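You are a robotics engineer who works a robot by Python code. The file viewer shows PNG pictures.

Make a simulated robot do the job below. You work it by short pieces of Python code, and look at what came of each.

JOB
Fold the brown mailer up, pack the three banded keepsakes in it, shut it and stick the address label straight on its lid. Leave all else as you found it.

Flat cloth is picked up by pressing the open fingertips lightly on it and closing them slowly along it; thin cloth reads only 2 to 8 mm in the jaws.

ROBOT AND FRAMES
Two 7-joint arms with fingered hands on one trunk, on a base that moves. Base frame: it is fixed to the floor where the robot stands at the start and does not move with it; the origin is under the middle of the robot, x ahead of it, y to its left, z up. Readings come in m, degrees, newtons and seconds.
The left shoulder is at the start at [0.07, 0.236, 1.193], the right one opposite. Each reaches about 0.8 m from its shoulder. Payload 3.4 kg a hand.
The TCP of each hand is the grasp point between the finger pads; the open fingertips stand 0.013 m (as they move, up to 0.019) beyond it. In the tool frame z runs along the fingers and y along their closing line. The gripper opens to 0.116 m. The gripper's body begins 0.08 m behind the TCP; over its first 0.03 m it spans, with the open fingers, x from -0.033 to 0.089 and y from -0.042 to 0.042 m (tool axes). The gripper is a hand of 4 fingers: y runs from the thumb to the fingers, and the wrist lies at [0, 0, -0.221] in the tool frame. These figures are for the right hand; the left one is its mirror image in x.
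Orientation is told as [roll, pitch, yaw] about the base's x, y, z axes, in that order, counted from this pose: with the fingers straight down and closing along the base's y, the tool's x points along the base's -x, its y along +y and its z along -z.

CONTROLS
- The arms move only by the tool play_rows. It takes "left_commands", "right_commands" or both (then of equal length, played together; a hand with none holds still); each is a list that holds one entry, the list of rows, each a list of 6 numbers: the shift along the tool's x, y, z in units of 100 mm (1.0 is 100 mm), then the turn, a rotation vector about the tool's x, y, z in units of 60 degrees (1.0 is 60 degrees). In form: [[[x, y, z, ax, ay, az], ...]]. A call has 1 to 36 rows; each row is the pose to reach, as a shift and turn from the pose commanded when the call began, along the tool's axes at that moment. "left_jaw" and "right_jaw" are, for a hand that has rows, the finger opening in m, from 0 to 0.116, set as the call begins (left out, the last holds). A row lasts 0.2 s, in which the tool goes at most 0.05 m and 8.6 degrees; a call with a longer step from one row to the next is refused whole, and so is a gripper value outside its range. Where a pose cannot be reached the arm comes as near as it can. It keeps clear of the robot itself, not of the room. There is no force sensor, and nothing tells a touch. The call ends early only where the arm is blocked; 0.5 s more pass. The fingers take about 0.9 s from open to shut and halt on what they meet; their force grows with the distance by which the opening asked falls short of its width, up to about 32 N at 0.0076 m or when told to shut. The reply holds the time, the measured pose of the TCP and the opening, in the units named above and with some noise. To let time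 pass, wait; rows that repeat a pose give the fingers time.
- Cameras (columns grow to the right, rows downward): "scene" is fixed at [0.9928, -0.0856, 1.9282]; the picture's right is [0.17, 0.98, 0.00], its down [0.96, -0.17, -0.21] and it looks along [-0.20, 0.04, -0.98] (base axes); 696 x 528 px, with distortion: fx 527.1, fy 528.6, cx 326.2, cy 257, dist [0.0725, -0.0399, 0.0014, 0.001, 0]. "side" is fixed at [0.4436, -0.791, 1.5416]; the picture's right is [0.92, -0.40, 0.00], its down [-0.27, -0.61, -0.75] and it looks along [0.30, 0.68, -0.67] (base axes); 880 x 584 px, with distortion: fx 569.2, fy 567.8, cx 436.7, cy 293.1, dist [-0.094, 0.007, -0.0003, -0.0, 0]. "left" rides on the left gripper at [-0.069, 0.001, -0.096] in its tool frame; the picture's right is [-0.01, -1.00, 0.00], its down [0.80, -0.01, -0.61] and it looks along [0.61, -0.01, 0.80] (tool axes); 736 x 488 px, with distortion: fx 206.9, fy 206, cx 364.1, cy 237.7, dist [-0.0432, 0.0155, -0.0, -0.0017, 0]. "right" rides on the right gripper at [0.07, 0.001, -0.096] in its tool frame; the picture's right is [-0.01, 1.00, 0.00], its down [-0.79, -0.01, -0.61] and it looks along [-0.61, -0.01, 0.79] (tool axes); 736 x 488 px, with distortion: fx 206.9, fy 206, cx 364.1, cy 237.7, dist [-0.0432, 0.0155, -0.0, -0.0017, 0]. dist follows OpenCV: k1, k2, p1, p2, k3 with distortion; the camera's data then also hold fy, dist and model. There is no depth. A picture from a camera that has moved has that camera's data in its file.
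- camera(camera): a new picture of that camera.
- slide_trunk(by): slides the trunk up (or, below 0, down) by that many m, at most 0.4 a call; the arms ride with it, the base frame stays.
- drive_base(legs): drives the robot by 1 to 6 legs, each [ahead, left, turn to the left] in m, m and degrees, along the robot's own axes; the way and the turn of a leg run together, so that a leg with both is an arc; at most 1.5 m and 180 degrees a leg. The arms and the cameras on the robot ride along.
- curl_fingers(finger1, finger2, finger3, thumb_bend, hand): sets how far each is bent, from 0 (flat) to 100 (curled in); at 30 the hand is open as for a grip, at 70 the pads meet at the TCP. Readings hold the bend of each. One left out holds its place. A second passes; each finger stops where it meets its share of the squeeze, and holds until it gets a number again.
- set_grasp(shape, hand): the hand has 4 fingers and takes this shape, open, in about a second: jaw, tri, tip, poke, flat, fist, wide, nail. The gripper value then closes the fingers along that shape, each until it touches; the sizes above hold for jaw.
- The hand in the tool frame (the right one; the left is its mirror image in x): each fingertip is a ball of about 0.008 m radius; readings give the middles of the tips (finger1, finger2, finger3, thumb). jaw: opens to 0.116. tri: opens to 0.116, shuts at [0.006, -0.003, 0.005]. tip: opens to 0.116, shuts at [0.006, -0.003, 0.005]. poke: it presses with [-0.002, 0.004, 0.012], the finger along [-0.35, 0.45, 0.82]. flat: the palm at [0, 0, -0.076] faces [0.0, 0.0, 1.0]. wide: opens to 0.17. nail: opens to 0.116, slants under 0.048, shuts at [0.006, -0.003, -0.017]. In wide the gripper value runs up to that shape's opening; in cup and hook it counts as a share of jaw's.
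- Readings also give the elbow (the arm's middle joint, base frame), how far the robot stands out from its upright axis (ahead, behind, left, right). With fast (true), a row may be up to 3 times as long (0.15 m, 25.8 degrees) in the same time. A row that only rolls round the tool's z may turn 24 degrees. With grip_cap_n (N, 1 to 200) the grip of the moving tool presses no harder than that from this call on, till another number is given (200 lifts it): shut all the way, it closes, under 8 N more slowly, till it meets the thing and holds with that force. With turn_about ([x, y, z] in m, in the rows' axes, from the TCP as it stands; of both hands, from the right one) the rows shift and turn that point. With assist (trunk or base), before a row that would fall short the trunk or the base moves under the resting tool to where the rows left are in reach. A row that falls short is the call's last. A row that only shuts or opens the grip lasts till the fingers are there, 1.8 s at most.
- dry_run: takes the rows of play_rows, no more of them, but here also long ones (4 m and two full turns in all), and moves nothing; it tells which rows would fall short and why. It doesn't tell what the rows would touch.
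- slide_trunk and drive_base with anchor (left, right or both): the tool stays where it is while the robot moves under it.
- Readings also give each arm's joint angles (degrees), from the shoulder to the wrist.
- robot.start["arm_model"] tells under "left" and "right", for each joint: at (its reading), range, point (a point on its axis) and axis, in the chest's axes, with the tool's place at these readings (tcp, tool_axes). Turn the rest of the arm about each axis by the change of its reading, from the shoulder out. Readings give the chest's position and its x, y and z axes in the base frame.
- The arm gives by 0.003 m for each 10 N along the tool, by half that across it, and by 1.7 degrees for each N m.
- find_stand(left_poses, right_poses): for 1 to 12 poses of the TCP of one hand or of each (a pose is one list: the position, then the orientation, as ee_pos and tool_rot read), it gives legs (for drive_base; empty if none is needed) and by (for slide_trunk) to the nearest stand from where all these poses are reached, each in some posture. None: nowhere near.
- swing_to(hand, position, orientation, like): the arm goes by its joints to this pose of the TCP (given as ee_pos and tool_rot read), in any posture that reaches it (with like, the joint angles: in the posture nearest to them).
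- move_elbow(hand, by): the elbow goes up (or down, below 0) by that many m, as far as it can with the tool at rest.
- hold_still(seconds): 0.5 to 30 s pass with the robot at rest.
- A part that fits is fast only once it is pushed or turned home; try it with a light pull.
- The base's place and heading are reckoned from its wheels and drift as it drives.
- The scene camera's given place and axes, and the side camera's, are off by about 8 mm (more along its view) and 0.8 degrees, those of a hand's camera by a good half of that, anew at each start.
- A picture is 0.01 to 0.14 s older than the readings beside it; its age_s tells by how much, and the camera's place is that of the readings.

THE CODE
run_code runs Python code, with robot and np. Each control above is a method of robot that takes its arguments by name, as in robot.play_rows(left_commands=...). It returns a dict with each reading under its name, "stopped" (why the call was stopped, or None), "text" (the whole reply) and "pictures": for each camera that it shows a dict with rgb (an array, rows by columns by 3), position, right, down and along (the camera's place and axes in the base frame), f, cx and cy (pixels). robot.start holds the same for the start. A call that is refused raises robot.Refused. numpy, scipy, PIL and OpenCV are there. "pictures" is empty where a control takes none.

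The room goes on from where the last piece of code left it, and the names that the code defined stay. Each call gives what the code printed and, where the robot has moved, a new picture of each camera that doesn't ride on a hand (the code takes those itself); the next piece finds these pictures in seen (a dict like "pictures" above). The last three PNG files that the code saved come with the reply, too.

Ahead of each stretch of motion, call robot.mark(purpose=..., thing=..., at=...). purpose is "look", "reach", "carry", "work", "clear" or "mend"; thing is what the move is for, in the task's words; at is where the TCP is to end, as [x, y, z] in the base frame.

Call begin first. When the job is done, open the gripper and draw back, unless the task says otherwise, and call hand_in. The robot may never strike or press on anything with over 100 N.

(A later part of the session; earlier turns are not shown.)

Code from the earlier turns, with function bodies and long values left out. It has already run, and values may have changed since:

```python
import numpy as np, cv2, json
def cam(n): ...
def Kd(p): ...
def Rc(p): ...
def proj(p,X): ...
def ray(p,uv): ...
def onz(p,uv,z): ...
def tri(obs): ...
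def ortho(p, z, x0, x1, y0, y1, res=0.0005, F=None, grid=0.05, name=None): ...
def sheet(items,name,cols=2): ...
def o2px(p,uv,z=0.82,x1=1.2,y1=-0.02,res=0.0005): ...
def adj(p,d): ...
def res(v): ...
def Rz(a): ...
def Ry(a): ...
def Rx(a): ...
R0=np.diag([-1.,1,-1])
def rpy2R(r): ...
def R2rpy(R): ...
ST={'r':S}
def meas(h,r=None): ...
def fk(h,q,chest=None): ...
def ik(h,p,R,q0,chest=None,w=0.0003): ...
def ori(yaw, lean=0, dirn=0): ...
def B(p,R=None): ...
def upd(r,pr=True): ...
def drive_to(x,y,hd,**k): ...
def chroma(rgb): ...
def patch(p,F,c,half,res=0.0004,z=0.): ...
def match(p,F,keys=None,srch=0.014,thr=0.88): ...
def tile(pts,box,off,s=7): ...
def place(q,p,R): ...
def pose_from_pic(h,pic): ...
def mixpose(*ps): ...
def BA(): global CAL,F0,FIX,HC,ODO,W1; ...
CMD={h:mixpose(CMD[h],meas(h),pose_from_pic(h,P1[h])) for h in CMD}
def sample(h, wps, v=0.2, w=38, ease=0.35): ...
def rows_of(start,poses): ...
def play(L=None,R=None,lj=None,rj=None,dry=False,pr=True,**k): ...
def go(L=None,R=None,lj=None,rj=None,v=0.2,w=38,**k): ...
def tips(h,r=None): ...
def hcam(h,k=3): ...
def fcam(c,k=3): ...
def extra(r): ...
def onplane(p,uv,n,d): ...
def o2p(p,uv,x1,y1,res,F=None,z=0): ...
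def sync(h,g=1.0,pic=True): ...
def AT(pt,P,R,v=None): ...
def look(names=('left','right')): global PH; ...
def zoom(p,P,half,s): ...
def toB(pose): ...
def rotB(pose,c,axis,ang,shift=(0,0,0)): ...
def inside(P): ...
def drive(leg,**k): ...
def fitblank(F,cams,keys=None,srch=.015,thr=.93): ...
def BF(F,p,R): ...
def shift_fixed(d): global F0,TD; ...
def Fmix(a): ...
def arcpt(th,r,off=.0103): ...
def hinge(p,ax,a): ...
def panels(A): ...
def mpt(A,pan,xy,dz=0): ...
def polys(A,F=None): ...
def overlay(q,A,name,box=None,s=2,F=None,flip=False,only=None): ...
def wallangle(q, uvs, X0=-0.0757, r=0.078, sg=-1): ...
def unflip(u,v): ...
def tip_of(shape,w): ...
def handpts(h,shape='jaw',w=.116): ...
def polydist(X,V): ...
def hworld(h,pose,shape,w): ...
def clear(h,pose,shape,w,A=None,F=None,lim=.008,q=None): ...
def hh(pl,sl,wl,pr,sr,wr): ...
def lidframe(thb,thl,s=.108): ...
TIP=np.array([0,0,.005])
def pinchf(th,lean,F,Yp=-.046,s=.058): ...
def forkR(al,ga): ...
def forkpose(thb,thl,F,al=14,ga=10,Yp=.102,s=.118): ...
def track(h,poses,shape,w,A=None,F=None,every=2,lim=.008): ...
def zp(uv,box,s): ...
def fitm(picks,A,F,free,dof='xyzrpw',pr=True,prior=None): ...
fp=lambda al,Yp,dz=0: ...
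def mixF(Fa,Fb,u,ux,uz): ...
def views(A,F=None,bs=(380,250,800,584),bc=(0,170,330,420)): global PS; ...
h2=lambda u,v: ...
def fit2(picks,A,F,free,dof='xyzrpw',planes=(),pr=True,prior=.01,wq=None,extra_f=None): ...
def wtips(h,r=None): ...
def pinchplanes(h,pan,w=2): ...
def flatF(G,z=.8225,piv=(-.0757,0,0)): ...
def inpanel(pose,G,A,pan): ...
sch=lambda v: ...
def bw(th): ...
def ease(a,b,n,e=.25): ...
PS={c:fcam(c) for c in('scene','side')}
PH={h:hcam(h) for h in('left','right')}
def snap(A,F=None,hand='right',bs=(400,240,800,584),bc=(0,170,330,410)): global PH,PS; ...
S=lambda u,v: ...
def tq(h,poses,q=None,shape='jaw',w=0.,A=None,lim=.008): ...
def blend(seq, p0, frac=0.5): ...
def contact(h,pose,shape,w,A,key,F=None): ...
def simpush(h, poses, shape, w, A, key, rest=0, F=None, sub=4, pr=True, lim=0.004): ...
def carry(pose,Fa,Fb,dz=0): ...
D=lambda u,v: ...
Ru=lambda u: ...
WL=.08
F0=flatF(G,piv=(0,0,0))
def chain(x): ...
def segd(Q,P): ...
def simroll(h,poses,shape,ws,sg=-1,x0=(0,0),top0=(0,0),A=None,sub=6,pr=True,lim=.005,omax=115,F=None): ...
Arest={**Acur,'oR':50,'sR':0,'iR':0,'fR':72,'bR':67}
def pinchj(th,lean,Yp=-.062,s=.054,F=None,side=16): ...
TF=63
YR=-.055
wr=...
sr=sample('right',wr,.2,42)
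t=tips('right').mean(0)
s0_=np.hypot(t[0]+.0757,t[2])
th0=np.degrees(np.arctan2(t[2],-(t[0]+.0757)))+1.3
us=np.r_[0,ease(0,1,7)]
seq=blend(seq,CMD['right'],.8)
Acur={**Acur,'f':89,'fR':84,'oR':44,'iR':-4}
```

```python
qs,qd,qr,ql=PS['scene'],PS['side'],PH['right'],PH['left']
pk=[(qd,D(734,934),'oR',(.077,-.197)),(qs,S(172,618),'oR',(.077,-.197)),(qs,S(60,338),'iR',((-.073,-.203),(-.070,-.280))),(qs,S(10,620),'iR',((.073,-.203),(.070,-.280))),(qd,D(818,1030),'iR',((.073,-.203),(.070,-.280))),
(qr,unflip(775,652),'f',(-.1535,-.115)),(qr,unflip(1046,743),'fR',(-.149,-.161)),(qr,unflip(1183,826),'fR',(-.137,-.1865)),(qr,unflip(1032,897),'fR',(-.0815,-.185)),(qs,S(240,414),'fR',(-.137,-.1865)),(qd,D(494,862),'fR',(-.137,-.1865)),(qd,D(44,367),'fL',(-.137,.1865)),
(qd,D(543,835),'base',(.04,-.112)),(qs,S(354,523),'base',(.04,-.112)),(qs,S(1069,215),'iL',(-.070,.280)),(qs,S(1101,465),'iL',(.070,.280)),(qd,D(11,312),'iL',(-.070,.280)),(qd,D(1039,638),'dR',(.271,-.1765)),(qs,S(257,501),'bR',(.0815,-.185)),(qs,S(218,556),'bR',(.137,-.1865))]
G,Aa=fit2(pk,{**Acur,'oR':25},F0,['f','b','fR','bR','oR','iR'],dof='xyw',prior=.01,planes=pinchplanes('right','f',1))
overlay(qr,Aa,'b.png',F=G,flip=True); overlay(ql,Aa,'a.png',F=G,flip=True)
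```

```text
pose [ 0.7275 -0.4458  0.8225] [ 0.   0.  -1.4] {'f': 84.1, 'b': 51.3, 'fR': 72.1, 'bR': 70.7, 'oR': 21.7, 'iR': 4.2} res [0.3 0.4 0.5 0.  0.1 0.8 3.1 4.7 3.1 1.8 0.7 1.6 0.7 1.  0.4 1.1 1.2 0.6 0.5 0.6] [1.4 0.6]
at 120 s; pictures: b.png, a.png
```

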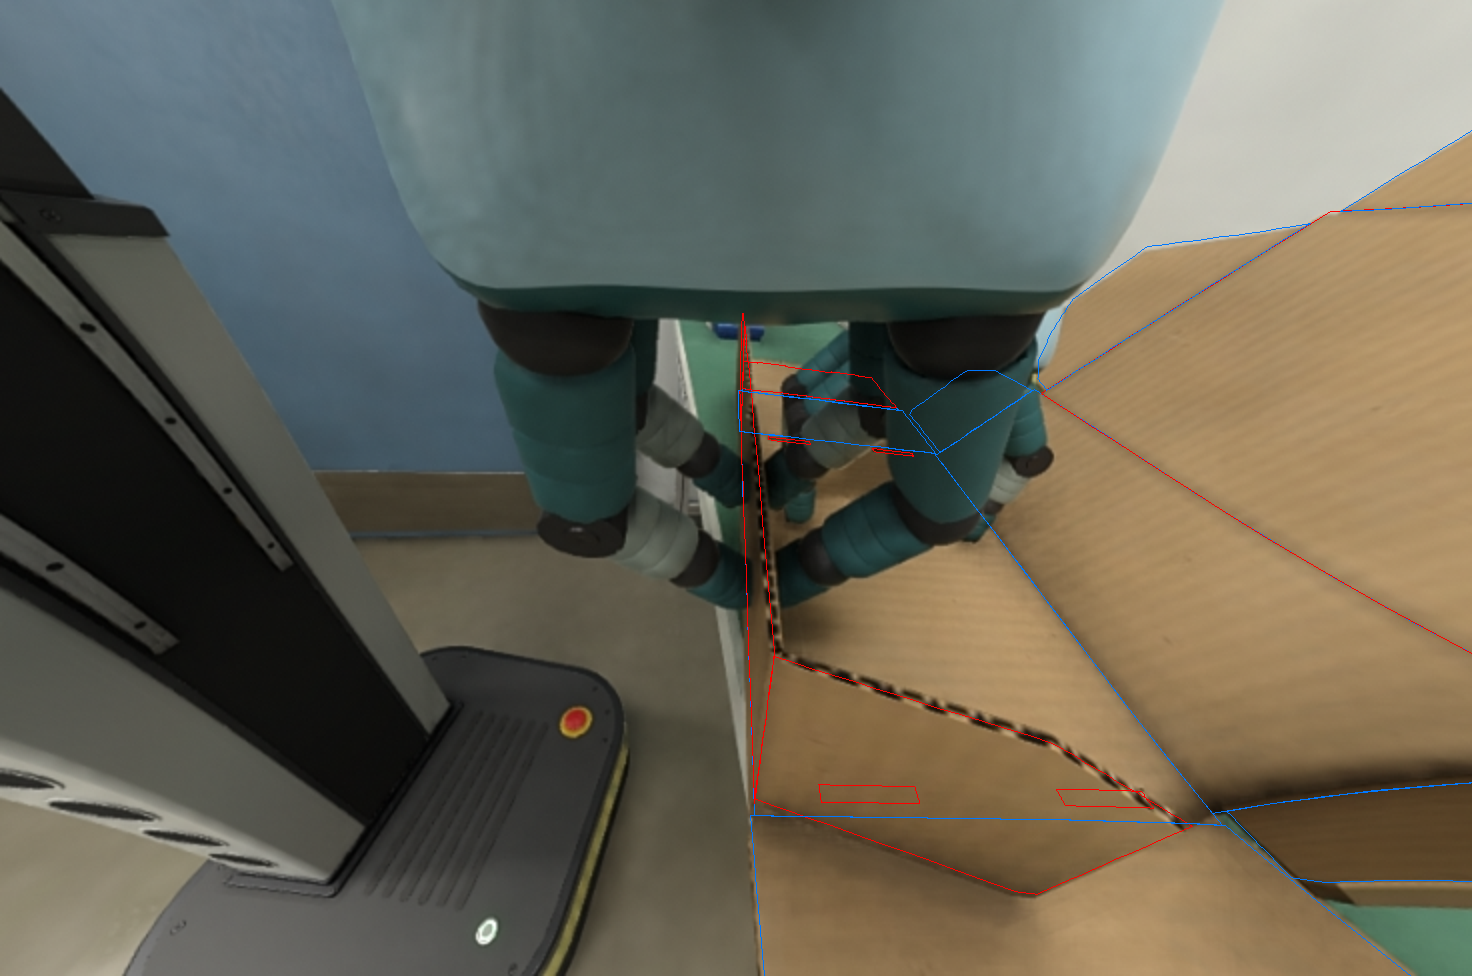

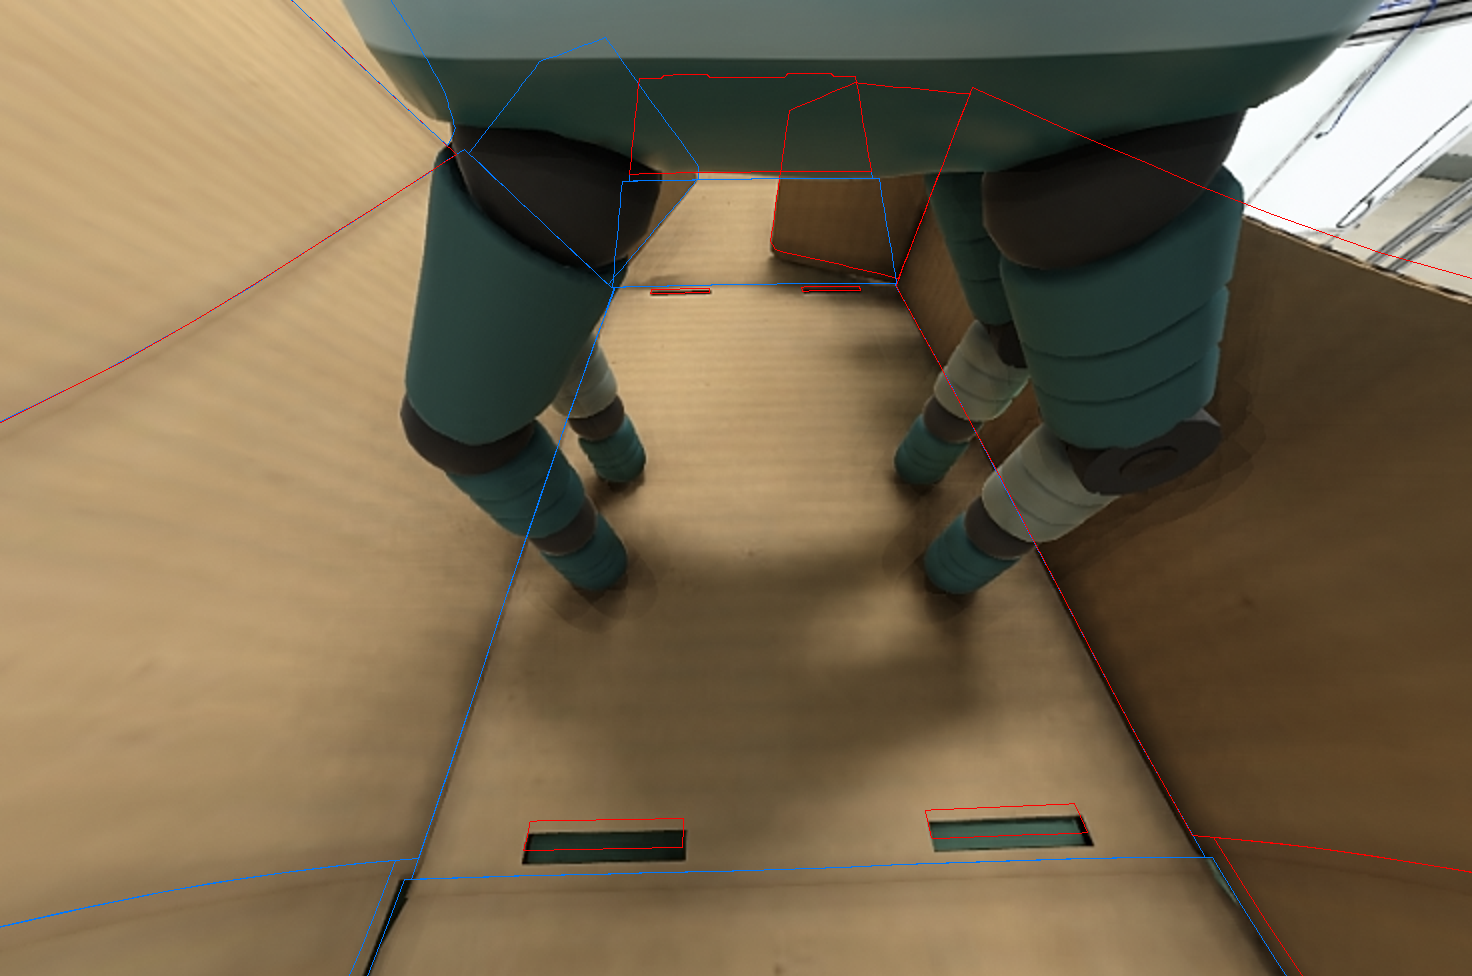

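```python
F0=flatF(G,piv=(0,0,0)); Acur=Aa
def handdense(h,shape,w):
    s=1 if h=='right' else -1; ty,tz=tip_of(shape,w); b=np.array([.029,-.078]); t=np.array([ty,tz]); d=np.linalg.norm(t-b); L1,L2=.044,.0495
    a=(L1**2-L2**2+d*d)/(2*d); hh_=np.sqrt(max(L1**2-a*a,0)); u=(t-b)/d; k=b+a*u+hh_*np.array([u[1],-u[0]]); return b,k,t
def cageR(psi,pitch,tw):
    # left hand, camera toward the box/front; psi: pointing azimuth, pitch down, twist of the upper fingers toward the box
    return Rz(psi+90)@Rx(-(90-pitch))@Rz(180+tw)@R0
for a in [(-90,90,0),(-90,0,0),(-45,0,0),(-45,0,40),(-45,0,-40)]: print(a,cageR(*a).T.round(2).tolist())
print(ori(180).T.round(2).tolist())
```

```text
(-90, 90, 0) [[1.0, -0.0, 0.0], [-0.0, -1.0, 0.0], [0.0, 0.0, -1.0]]
(-90, 0, 0) [[1.0, -0.0, 0.0], [-0.0, -0.0, 1.0], [0.0, -1.0, -0.0]]
(-45, 0, 0) [[0.71, 0.71, 0.0], [0.0, -0.0, 1.0], [0.71, -0.71, -0.0]]
(-45, 0, 40) [[0.54, 0.54, -0.64], [0.45, 0.45, 0.77], [0.71, -0.71, -0.0]]
(-45, 0, -40) [[0.54, 0.54, 0.64], [-0.45, -0.45, 0.77], [0.71, -0.71, -0.0]]
[[1.0, -0.0, 0.0], [-0.0, -1.0, 0.0], [0.0, 0.0, -1.0]]
at 120 s; pictures: none, as the robot has not moved
```

```python
def hb(h,p,R,shape,w):
    P,N=handpts(h,shape,w); return P[:,:3]@R.T+p,P[:,3],N
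I3=(np.zeros(3),np.eye(3))
def betaof(X,r,sg=1,tho=90):
    ex=np.maximum(0,np.abs(X[:,0])-.072); ok=ex<r; Q=np.c_[sg*X[ok,1]-.118,X[ok,2]+.00125]; rr=np.sqrt(r[ok]**2-ex[ok]**2)+.00125
    last=None
    for b in np.arange(178,-2,-2.):
        d=segd(Q,chain((tho,b)))[2]-rr
        if d.min()<0: i=d.argmin(); return b+2,np.linalg.norm(Q[i]-chain((tho,b))[2]),np.where(ok)[0][i]
    return 0,0,0
def cagepose(psi,pitch,tw,w,hc=.04,back=.016,thb=88.5,h='left'):
    R=cageR(psi,pitch,tw); b,k,t=handdense(h,'jaw',w); u=(t-k)/np.linalg.norm(t-k); c=t-u*back; rad=.008+.004*back/.0495
    ct=np.array([-.019,-c[0],c[1]]); d=R@np.array([0,-u[0],u[1]]); n=np.array([-d[1],d[0],0]); n/=np.linalg.norm(n)
    C=np.array([.077+hc*np.tan(np.radians(90-thb)),.1175,hc])+n*(rad+.0007)
    return C-R@ct,R,np.degrees(np.arctan2(n[1],n[0]))
def evalcage(psi,pitch,tw,w,hc=.04,back=.016,A=None):
    p,R,na=cagepose(psi,pitch,tw,w,hc,back); X,r,N=hb('left',p,R,'jaw',w); be,rc,i=betaof(X,r)
    A={'f':88.5,'b':88.5,'lid':0,'oL':90,'sL':be/2,'iL':be/2,'fL':90,'bL':90}; V=polys(A,I3); m=~np.isin(N,['mid-c','tip-c']); o={}
    for k in('oL','sL','b','lid','dL','f'):
        d=polydist(X[m],V[k])-r[m]-.00125; o[k]=(d.min(),N[m][d.argmin()])
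    o['tab']=((X[:,2]-r).min()+.0025,N[(X[:,2]-r).argmin()]); k=min(o,key=lambda k:o[k][0])
    return be,rc,N[i],X[i,0],na,k,o[k][0],o[k][1]
res=[]
for psi in(-65,-55,-45,-35):
  for pitch in(10,20,30,40,50):
    for tw in(-20,-30,-40,-50,-60):
      for hc in(.03,.045):
        row=[evalcage(psi,pitch,tw,w,hc) for w in(.1,.085,.07,.055,.04)]
        good=[(e[0],e[1],e[6],e[4]) for e in row if e[6]>.003 and 30<e[4]<60 and e[1]>.022]
        if good: res.append((max(g[0] for g in good),min(g[0] for g in good),psi,pitch,tw,hc,row))
res.sort(key=lambda x:-(x[0]-.3*max(x[1],45)))
for x in res[:14]:
    print(x[:6]); print('    ',' | '.join('b%.0f r%.0f %s X%.0f n%.0f %s %.0f %s'%(e[0],e[1]*1000,e[2],e[3]*1000,e[4],e[5],e[6]*1000,e[7]) for e in x[6]))
```

```text
(np.float64(88.0), np.float64(88.0), -55, 20, -50, 0.03)
     b88 r76 tip+c X36 n35 dL 6 prox-n | b94 r68 tip+c X43 n29 lid 0 tip+n | b102 r60 tip+c X50 n24 lid -7 tip+n | b112 r52 tip+c X57 n19 lid -8 mid+n | b180 r14 prox+c X23 n15 lid -10 mid+n
(np.float64(84.0), np.float64(84.0), -55, 10, -60, 0.045)
     b84 r72 tip+c X19 n35 sL 3 prox+c | b90 r64 tip+c X28 n28 sL 1 prox+c | b96 r56 tip+c X37 n22 sL 0 prox+c | b148 r15 prox+c X5 n17 sL -1 prox+c | b180 r13 prox+c X11 n12 lid -4 tip+n
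(np.float64(72.0), np.float64(72.0), -55, 10, -50, 0.045)
     b72 r73 tip+c X30 n35 dL 8 prox-n | b76 r65 tip+c X38 n29 lid 9 tip+n | b82 r56 tip+c X45 n24 lid 2 tip+n | b92 r47 tip+c X53 n19 lid -6 tip+n | b104 r38 tip+c X60 n15 lid -8 mid+n
at 120 s; pictures: none, as the robot has not moved
```

```python
import inspect
print(F0,Acur)
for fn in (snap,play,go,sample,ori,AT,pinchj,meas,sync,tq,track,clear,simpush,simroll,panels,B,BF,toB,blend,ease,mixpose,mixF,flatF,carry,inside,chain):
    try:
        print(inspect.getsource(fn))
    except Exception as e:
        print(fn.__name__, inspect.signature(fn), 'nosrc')
snap(Acur,F0,'left')
```

```text
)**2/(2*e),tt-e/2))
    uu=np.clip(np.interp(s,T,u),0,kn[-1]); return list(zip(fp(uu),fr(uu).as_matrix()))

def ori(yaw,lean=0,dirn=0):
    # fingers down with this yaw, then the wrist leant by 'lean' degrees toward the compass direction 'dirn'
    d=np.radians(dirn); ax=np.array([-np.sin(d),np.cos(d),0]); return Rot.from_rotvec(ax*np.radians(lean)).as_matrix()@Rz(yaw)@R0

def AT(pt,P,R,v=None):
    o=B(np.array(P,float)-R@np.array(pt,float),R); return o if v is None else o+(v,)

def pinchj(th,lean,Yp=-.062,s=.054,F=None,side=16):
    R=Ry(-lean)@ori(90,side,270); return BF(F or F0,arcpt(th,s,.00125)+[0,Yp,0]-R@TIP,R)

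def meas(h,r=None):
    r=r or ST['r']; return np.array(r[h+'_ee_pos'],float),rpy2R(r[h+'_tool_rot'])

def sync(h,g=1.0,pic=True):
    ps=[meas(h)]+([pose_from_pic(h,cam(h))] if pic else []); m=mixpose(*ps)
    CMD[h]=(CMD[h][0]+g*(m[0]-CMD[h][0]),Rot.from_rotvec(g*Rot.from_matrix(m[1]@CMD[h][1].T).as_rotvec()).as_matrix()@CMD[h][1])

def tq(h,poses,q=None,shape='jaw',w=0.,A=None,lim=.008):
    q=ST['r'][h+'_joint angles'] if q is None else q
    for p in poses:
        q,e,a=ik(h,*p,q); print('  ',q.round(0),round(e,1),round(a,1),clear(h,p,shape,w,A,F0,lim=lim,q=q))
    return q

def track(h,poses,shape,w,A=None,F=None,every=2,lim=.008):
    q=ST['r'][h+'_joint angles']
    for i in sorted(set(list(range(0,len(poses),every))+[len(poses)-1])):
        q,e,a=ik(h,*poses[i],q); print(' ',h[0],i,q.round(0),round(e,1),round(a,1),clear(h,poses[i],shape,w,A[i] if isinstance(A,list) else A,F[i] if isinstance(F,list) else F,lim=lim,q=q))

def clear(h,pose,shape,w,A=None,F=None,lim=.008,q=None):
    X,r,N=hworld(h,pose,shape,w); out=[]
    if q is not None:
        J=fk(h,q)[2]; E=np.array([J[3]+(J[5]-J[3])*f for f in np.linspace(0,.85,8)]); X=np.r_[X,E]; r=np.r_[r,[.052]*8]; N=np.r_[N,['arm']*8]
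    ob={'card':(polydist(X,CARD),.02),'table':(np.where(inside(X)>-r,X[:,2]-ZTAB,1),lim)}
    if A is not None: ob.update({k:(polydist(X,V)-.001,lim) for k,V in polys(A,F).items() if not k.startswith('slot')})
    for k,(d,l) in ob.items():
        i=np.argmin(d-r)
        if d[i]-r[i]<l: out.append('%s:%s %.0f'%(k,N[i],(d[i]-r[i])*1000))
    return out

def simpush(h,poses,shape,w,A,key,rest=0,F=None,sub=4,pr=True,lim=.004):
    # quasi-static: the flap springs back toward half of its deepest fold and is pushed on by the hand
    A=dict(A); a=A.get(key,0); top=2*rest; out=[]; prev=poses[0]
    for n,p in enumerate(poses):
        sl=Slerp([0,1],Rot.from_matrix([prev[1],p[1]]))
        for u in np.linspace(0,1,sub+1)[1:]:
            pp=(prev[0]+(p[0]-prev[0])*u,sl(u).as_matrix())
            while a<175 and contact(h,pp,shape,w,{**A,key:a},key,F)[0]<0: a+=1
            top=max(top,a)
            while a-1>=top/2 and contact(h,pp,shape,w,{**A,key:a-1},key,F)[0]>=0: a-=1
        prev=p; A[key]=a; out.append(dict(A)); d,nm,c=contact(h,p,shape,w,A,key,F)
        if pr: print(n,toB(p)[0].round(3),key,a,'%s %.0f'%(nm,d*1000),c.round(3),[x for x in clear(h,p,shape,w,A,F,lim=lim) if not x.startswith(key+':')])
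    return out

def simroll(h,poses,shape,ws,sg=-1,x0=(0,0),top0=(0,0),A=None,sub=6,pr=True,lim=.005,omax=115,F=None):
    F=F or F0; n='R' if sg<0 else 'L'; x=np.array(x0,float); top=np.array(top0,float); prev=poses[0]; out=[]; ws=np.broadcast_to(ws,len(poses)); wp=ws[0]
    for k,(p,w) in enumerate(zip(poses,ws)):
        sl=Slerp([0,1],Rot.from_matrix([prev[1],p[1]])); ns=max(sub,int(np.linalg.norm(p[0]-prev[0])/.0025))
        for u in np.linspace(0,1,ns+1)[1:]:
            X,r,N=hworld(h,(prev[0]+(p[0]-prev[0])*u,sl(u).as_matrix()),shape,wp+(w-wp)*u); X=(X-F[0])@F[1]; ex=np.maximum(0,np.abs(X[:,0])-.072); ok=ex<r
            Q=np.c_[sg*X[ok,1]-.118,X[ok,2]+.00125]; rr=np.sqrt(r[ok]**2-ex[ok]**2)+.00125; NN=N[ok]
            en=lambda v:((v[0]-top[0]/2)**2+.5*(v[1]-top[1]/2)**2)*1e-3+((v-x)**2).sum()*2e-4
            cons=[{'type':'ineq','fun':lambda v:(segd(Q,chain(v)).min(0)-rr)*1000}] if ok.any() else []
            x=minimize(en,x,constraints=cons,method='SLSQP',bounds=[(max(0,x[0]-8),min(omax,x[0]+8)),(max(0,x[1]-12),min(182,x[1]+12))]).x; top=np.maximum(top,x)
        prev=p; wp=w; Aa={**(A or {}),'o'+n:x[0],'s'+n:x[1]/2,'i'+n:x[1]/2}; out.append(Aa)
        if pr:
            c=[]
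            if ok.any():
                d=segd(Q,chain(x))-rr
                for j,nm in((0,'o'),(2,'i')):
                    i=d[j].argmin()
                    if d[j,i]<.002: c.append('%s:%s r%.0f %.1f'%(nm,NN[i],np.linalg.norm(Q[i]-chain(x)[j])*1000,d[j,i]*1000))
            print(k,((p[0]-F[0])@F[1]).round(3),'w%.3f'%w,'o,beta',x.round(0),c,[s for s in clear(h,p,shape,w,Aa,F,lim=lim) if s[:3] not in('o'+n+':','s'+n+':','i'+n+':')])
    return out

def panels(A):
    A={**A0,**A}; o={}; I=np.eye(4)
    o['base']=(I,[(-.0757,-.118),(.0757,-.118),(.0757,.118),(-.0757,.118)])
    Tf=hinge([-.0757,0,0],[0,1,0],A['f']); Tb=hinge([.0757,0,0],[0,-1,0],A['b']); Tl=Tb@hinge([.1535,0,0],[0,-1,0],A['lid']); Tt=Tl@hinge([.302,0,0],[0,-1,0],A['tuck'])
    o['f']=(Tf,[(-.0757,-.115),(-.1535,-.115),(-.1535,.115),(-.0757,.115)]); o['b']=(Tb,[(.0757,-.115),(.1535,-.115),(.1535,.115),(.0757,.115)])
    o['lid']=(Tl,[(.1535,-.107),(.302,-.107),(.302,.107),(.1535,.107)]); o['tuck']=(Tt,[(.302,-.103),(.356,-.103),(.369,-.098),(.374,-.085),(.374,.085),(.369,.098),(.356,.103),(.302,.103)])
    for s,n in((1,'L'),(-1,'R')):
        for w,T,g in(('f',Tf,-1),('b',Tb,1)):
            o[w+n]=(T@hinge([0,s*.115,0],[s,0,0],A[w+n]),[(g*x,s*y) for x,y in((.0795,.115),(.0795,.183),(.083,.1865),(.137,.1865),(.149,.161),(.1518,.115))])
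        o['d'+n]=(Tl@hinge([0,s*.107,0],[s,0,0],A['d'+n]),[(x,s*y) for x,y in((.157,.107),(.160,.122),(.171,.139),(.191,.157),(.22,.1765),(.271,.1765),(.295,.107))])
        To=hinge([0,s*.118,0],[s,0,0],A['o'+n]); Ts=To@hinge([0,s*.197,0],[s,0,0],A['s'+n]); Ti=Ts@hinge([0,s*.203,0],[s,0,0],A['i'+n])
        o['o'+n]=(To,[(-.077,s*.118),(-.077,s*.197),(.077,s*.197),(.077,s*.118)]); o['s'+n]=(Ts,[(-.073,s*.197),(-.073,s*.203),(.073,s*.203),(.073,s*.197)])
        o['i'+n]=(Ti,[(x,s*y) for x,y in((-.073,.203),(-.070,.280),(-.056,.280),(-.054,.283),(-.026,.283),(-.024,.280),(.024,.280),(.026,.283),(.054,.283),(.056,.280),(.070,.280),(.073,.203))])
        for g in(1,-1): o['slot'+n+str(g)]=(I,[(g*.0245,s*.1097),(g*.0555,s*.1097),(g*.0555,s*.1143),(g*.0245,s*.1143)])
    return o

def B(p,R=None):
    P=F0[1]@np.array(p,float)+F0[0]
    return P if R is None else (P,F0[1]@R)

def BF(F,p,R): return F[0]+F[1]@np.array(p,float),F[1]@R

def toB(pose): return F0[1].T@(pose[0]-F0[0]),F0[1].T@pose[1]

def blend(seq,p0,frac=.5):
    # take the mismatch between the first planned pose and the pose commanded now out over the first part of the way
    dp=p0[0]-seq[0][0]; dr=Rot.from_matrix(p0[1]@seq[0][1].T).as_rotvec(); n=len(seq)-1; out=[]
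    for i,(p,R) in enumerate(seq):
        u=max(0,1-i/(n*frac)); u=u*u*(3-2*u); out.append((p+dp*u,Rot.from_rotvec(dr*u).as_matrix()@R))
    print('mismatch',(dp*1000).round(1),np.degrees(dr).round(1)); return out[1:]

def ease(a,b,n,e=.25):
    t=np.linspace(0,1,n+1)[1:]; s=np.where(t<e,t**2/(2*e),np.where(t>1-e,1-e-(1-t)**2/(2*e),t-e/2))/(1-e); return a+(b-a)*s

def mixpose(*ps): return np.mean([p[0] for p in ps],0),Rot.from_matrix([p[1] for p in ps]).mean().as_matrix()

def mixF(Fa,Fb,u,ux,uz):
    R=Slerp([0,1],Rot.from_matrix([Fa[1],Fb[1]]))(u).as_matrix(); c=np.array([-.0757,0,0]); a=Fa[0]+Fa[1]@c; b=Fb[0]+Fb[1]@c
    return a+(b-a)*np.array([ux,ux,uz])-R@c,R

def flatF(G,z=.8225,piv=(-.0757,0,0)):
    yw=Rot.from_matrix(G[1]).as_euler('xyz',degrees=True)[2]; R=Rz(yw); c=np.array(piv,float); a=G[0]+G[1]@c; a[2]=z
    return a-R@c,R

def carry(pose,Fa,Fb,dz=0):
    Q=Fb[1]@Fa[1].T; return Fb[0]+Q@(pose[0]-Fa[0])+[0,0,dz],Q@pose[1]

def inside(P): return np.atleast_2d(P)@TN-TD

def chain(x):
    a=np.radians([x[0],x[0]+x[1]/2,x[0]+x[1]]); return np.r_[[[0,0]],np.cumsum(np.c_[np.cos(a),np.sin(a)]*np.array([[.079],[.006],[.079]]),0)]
at 120 s; pictures: b.png, a.png, c.png
```

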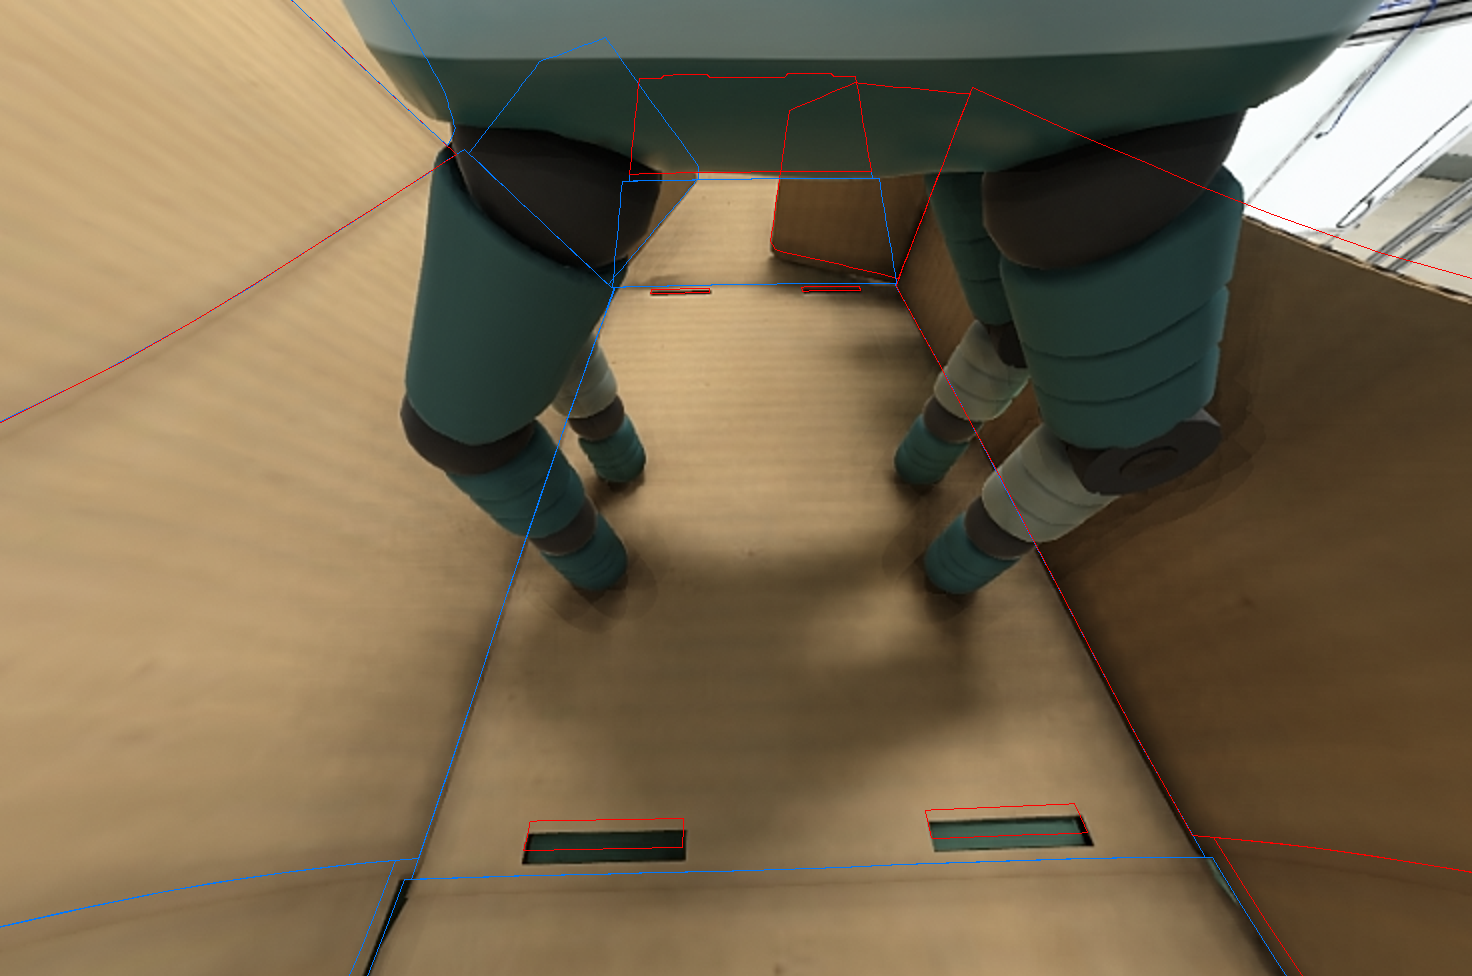

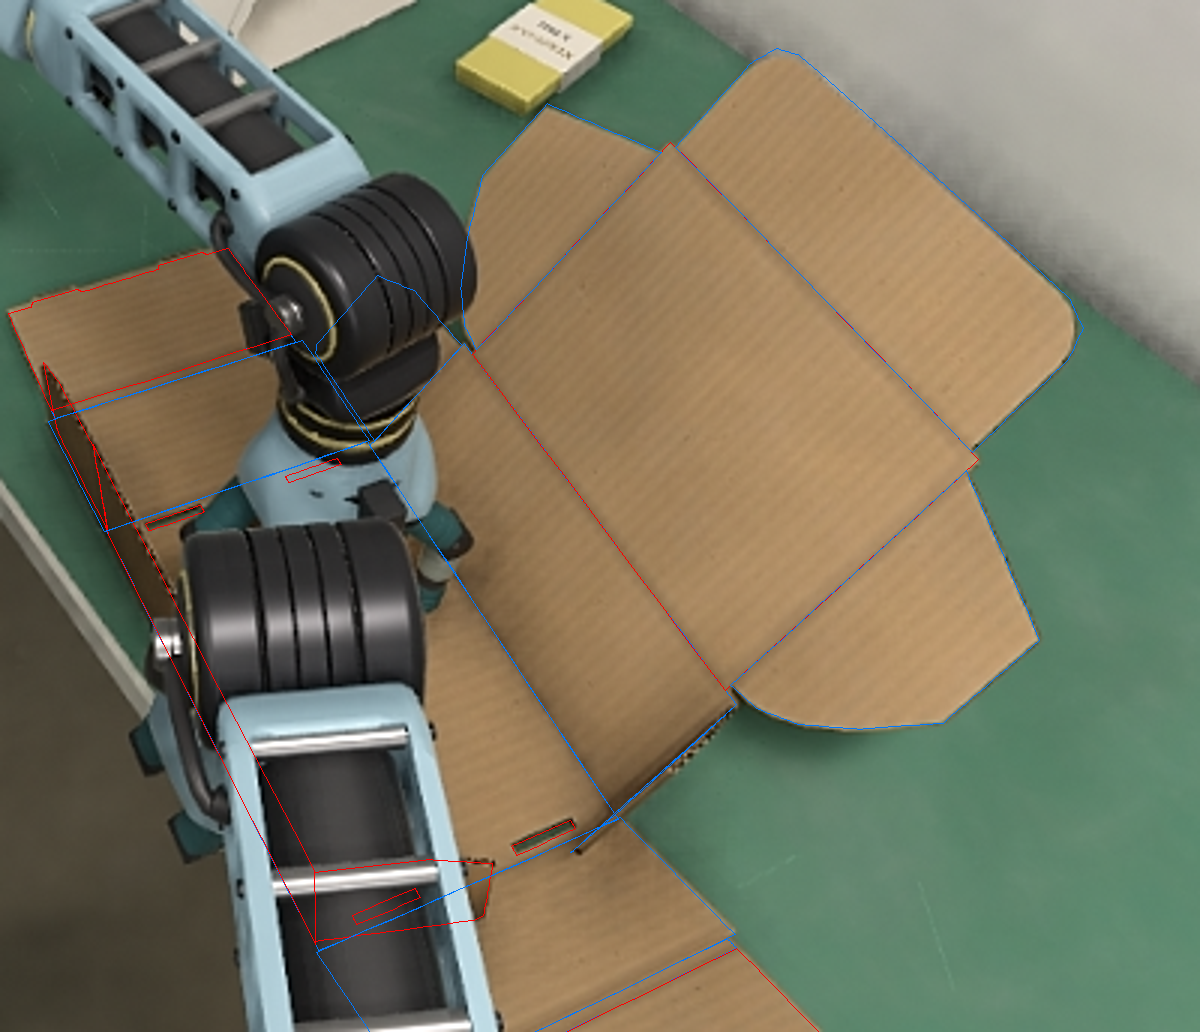

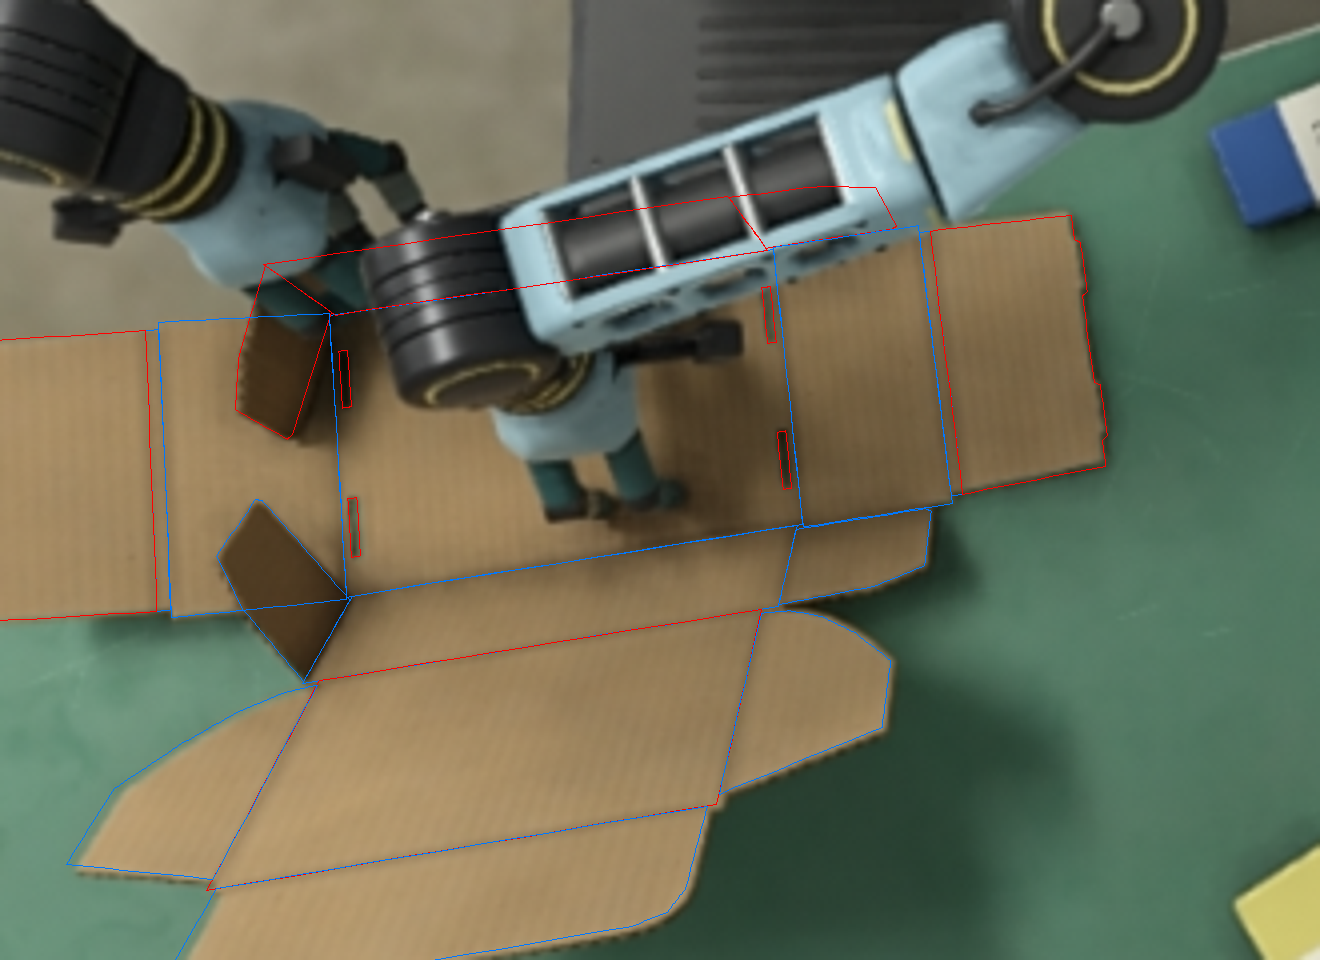

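```python
from PIL import Image
for c,n in(('scene','a.png'),('side','b.png')):
    q=cam(c); Image.fromarray(q['rgb']).resize((q['rgb'].shape[1]*2,q['rgb'].shape[0]*2),Image.LANCZOS).save(n)
r=ST['r']
for k,v in r.items():
    if k not in('pictures','text'): print(k,v)
print(F0,Acur)
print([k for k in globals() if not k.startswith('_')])
```

```text
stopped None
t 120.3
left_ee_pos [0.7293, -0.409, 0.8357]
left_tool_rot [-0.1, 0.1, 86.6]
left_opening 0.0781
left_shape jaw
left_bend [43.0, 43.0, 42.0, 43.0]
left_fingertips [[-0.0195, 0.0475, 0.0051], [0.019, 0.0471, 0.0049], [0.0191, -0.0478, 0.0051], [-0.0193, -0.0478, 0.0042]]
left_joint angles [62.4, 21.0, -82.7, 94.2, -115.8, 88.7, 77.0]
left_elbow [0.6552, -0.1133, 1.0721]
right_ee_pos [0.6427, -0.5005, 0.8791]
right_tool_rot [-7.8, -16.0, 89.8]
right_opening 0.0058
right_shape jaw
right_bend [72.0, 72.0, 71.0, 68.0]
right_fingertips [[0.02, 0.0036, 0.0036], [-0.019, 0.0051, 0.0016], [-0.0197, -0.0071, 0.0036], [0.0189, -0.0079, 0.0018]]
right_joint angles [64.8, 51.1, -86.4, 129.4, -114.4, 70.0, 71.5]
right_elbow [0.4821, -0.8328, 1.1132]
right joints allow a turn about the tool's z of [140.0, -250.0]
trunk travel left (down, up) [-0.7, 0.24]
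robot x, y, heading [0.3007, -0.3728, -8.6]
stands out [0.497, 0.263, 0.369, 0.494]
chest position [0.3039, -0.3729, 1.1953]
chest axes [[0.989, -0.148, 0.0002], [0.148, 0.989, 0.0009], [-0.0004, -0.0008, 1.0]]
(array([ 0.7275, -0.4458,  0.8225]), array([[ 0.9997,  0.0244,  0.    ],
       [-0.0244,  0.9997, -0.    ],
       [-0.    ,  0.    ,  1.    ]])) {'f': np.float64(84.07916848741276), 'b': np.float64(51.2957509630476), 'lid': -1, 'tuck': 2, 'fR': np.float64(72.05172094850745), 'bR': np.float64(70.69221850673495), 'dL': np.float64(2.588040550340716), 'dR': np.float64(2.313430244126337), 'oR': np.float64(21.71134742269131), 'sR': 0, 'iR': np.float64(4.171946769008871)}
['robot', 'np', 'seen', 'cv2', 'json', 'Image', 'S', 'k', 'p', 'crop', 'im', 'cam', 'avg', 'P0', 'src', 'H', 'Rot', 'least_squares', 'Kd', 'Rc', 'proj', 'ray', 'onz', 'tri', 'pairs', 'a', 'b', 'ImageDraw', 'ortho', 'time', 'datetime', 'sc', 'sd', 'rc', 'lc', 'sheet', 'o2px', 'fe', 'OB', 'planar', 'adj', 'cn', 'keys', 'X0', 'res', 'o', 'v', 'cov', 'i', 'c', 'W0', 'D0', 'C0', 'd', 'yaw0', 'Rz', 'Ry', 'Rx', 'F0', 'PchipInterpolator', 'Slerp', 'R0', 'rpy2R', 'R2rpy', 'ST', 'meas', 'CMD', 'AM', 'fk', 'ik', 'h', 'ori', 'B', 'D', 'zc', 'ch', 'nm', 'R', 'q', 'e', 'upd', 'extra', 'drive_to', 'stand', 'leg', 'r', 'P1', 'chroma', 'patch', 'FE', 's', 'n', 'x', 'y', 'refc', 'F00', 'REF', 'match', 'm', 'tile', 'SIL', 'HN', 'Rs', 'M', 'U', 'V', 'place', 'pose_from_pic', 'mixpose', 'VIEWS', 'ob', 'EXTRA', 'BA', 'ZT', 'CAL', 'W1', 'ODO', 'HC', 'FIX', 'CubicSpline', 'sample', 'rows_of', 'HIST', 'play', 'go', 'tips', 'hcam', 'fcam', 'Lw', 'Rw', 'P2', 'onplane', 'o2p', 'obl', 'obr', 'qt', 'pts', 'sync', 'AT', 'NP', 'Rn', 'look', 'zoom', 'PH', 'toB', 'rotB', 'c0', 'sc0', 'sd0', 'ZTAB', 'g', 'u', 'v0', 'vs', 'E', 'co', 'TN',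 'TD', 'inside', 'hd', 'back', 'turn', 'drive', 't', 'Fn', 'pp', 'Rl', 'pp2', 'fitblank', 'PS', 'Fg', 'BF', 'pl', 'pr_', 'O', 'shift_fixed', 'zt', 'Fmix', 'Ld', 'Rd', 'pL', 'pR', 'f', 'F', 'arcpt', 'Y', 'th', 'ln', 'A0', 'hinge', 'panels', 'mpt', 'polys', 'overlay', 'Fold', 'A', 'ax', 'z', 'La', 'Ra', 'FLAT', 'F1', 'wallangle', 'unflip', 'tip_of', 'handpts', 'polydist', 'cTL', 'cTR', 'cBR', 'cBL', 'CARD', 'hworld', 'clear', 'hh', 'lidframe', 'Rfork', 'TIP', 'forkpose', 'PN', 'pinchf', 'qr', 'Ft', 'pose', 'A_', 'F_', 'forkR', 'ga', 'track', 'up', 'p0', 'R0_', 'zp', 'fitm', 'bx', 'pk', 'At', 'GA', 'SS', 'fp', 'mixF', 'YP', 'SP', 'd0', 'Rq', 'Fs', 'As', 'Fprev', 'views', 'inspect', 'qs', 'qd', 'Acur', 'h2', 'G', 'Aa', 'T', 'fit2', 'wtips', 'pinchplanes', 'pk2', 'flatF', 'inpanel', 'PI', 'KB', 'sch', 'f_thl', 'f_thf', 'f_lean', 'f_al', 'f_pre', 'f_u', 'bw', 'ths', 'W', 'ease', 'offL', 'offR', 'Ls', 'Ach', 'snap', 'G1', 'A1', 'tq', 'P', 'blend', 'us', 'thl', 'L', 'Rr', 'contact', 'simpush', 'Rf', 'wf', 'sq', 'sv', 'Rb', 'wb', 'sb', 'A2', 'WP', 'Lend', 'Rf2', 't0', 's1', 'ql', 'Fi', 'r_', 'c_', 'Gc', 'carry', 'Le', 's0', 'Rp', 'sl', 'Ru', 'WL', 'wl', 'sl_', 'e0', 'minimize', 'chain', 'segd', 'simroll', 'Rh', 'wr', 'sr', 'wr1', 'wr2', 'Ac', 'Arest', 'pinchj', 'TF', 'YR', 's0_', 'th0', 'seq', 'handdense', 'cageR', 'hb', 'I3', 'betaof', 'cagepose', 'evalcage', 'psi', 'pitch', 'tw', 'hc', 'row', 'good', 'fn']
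at 120 s; pictures: a.png, b.png
```

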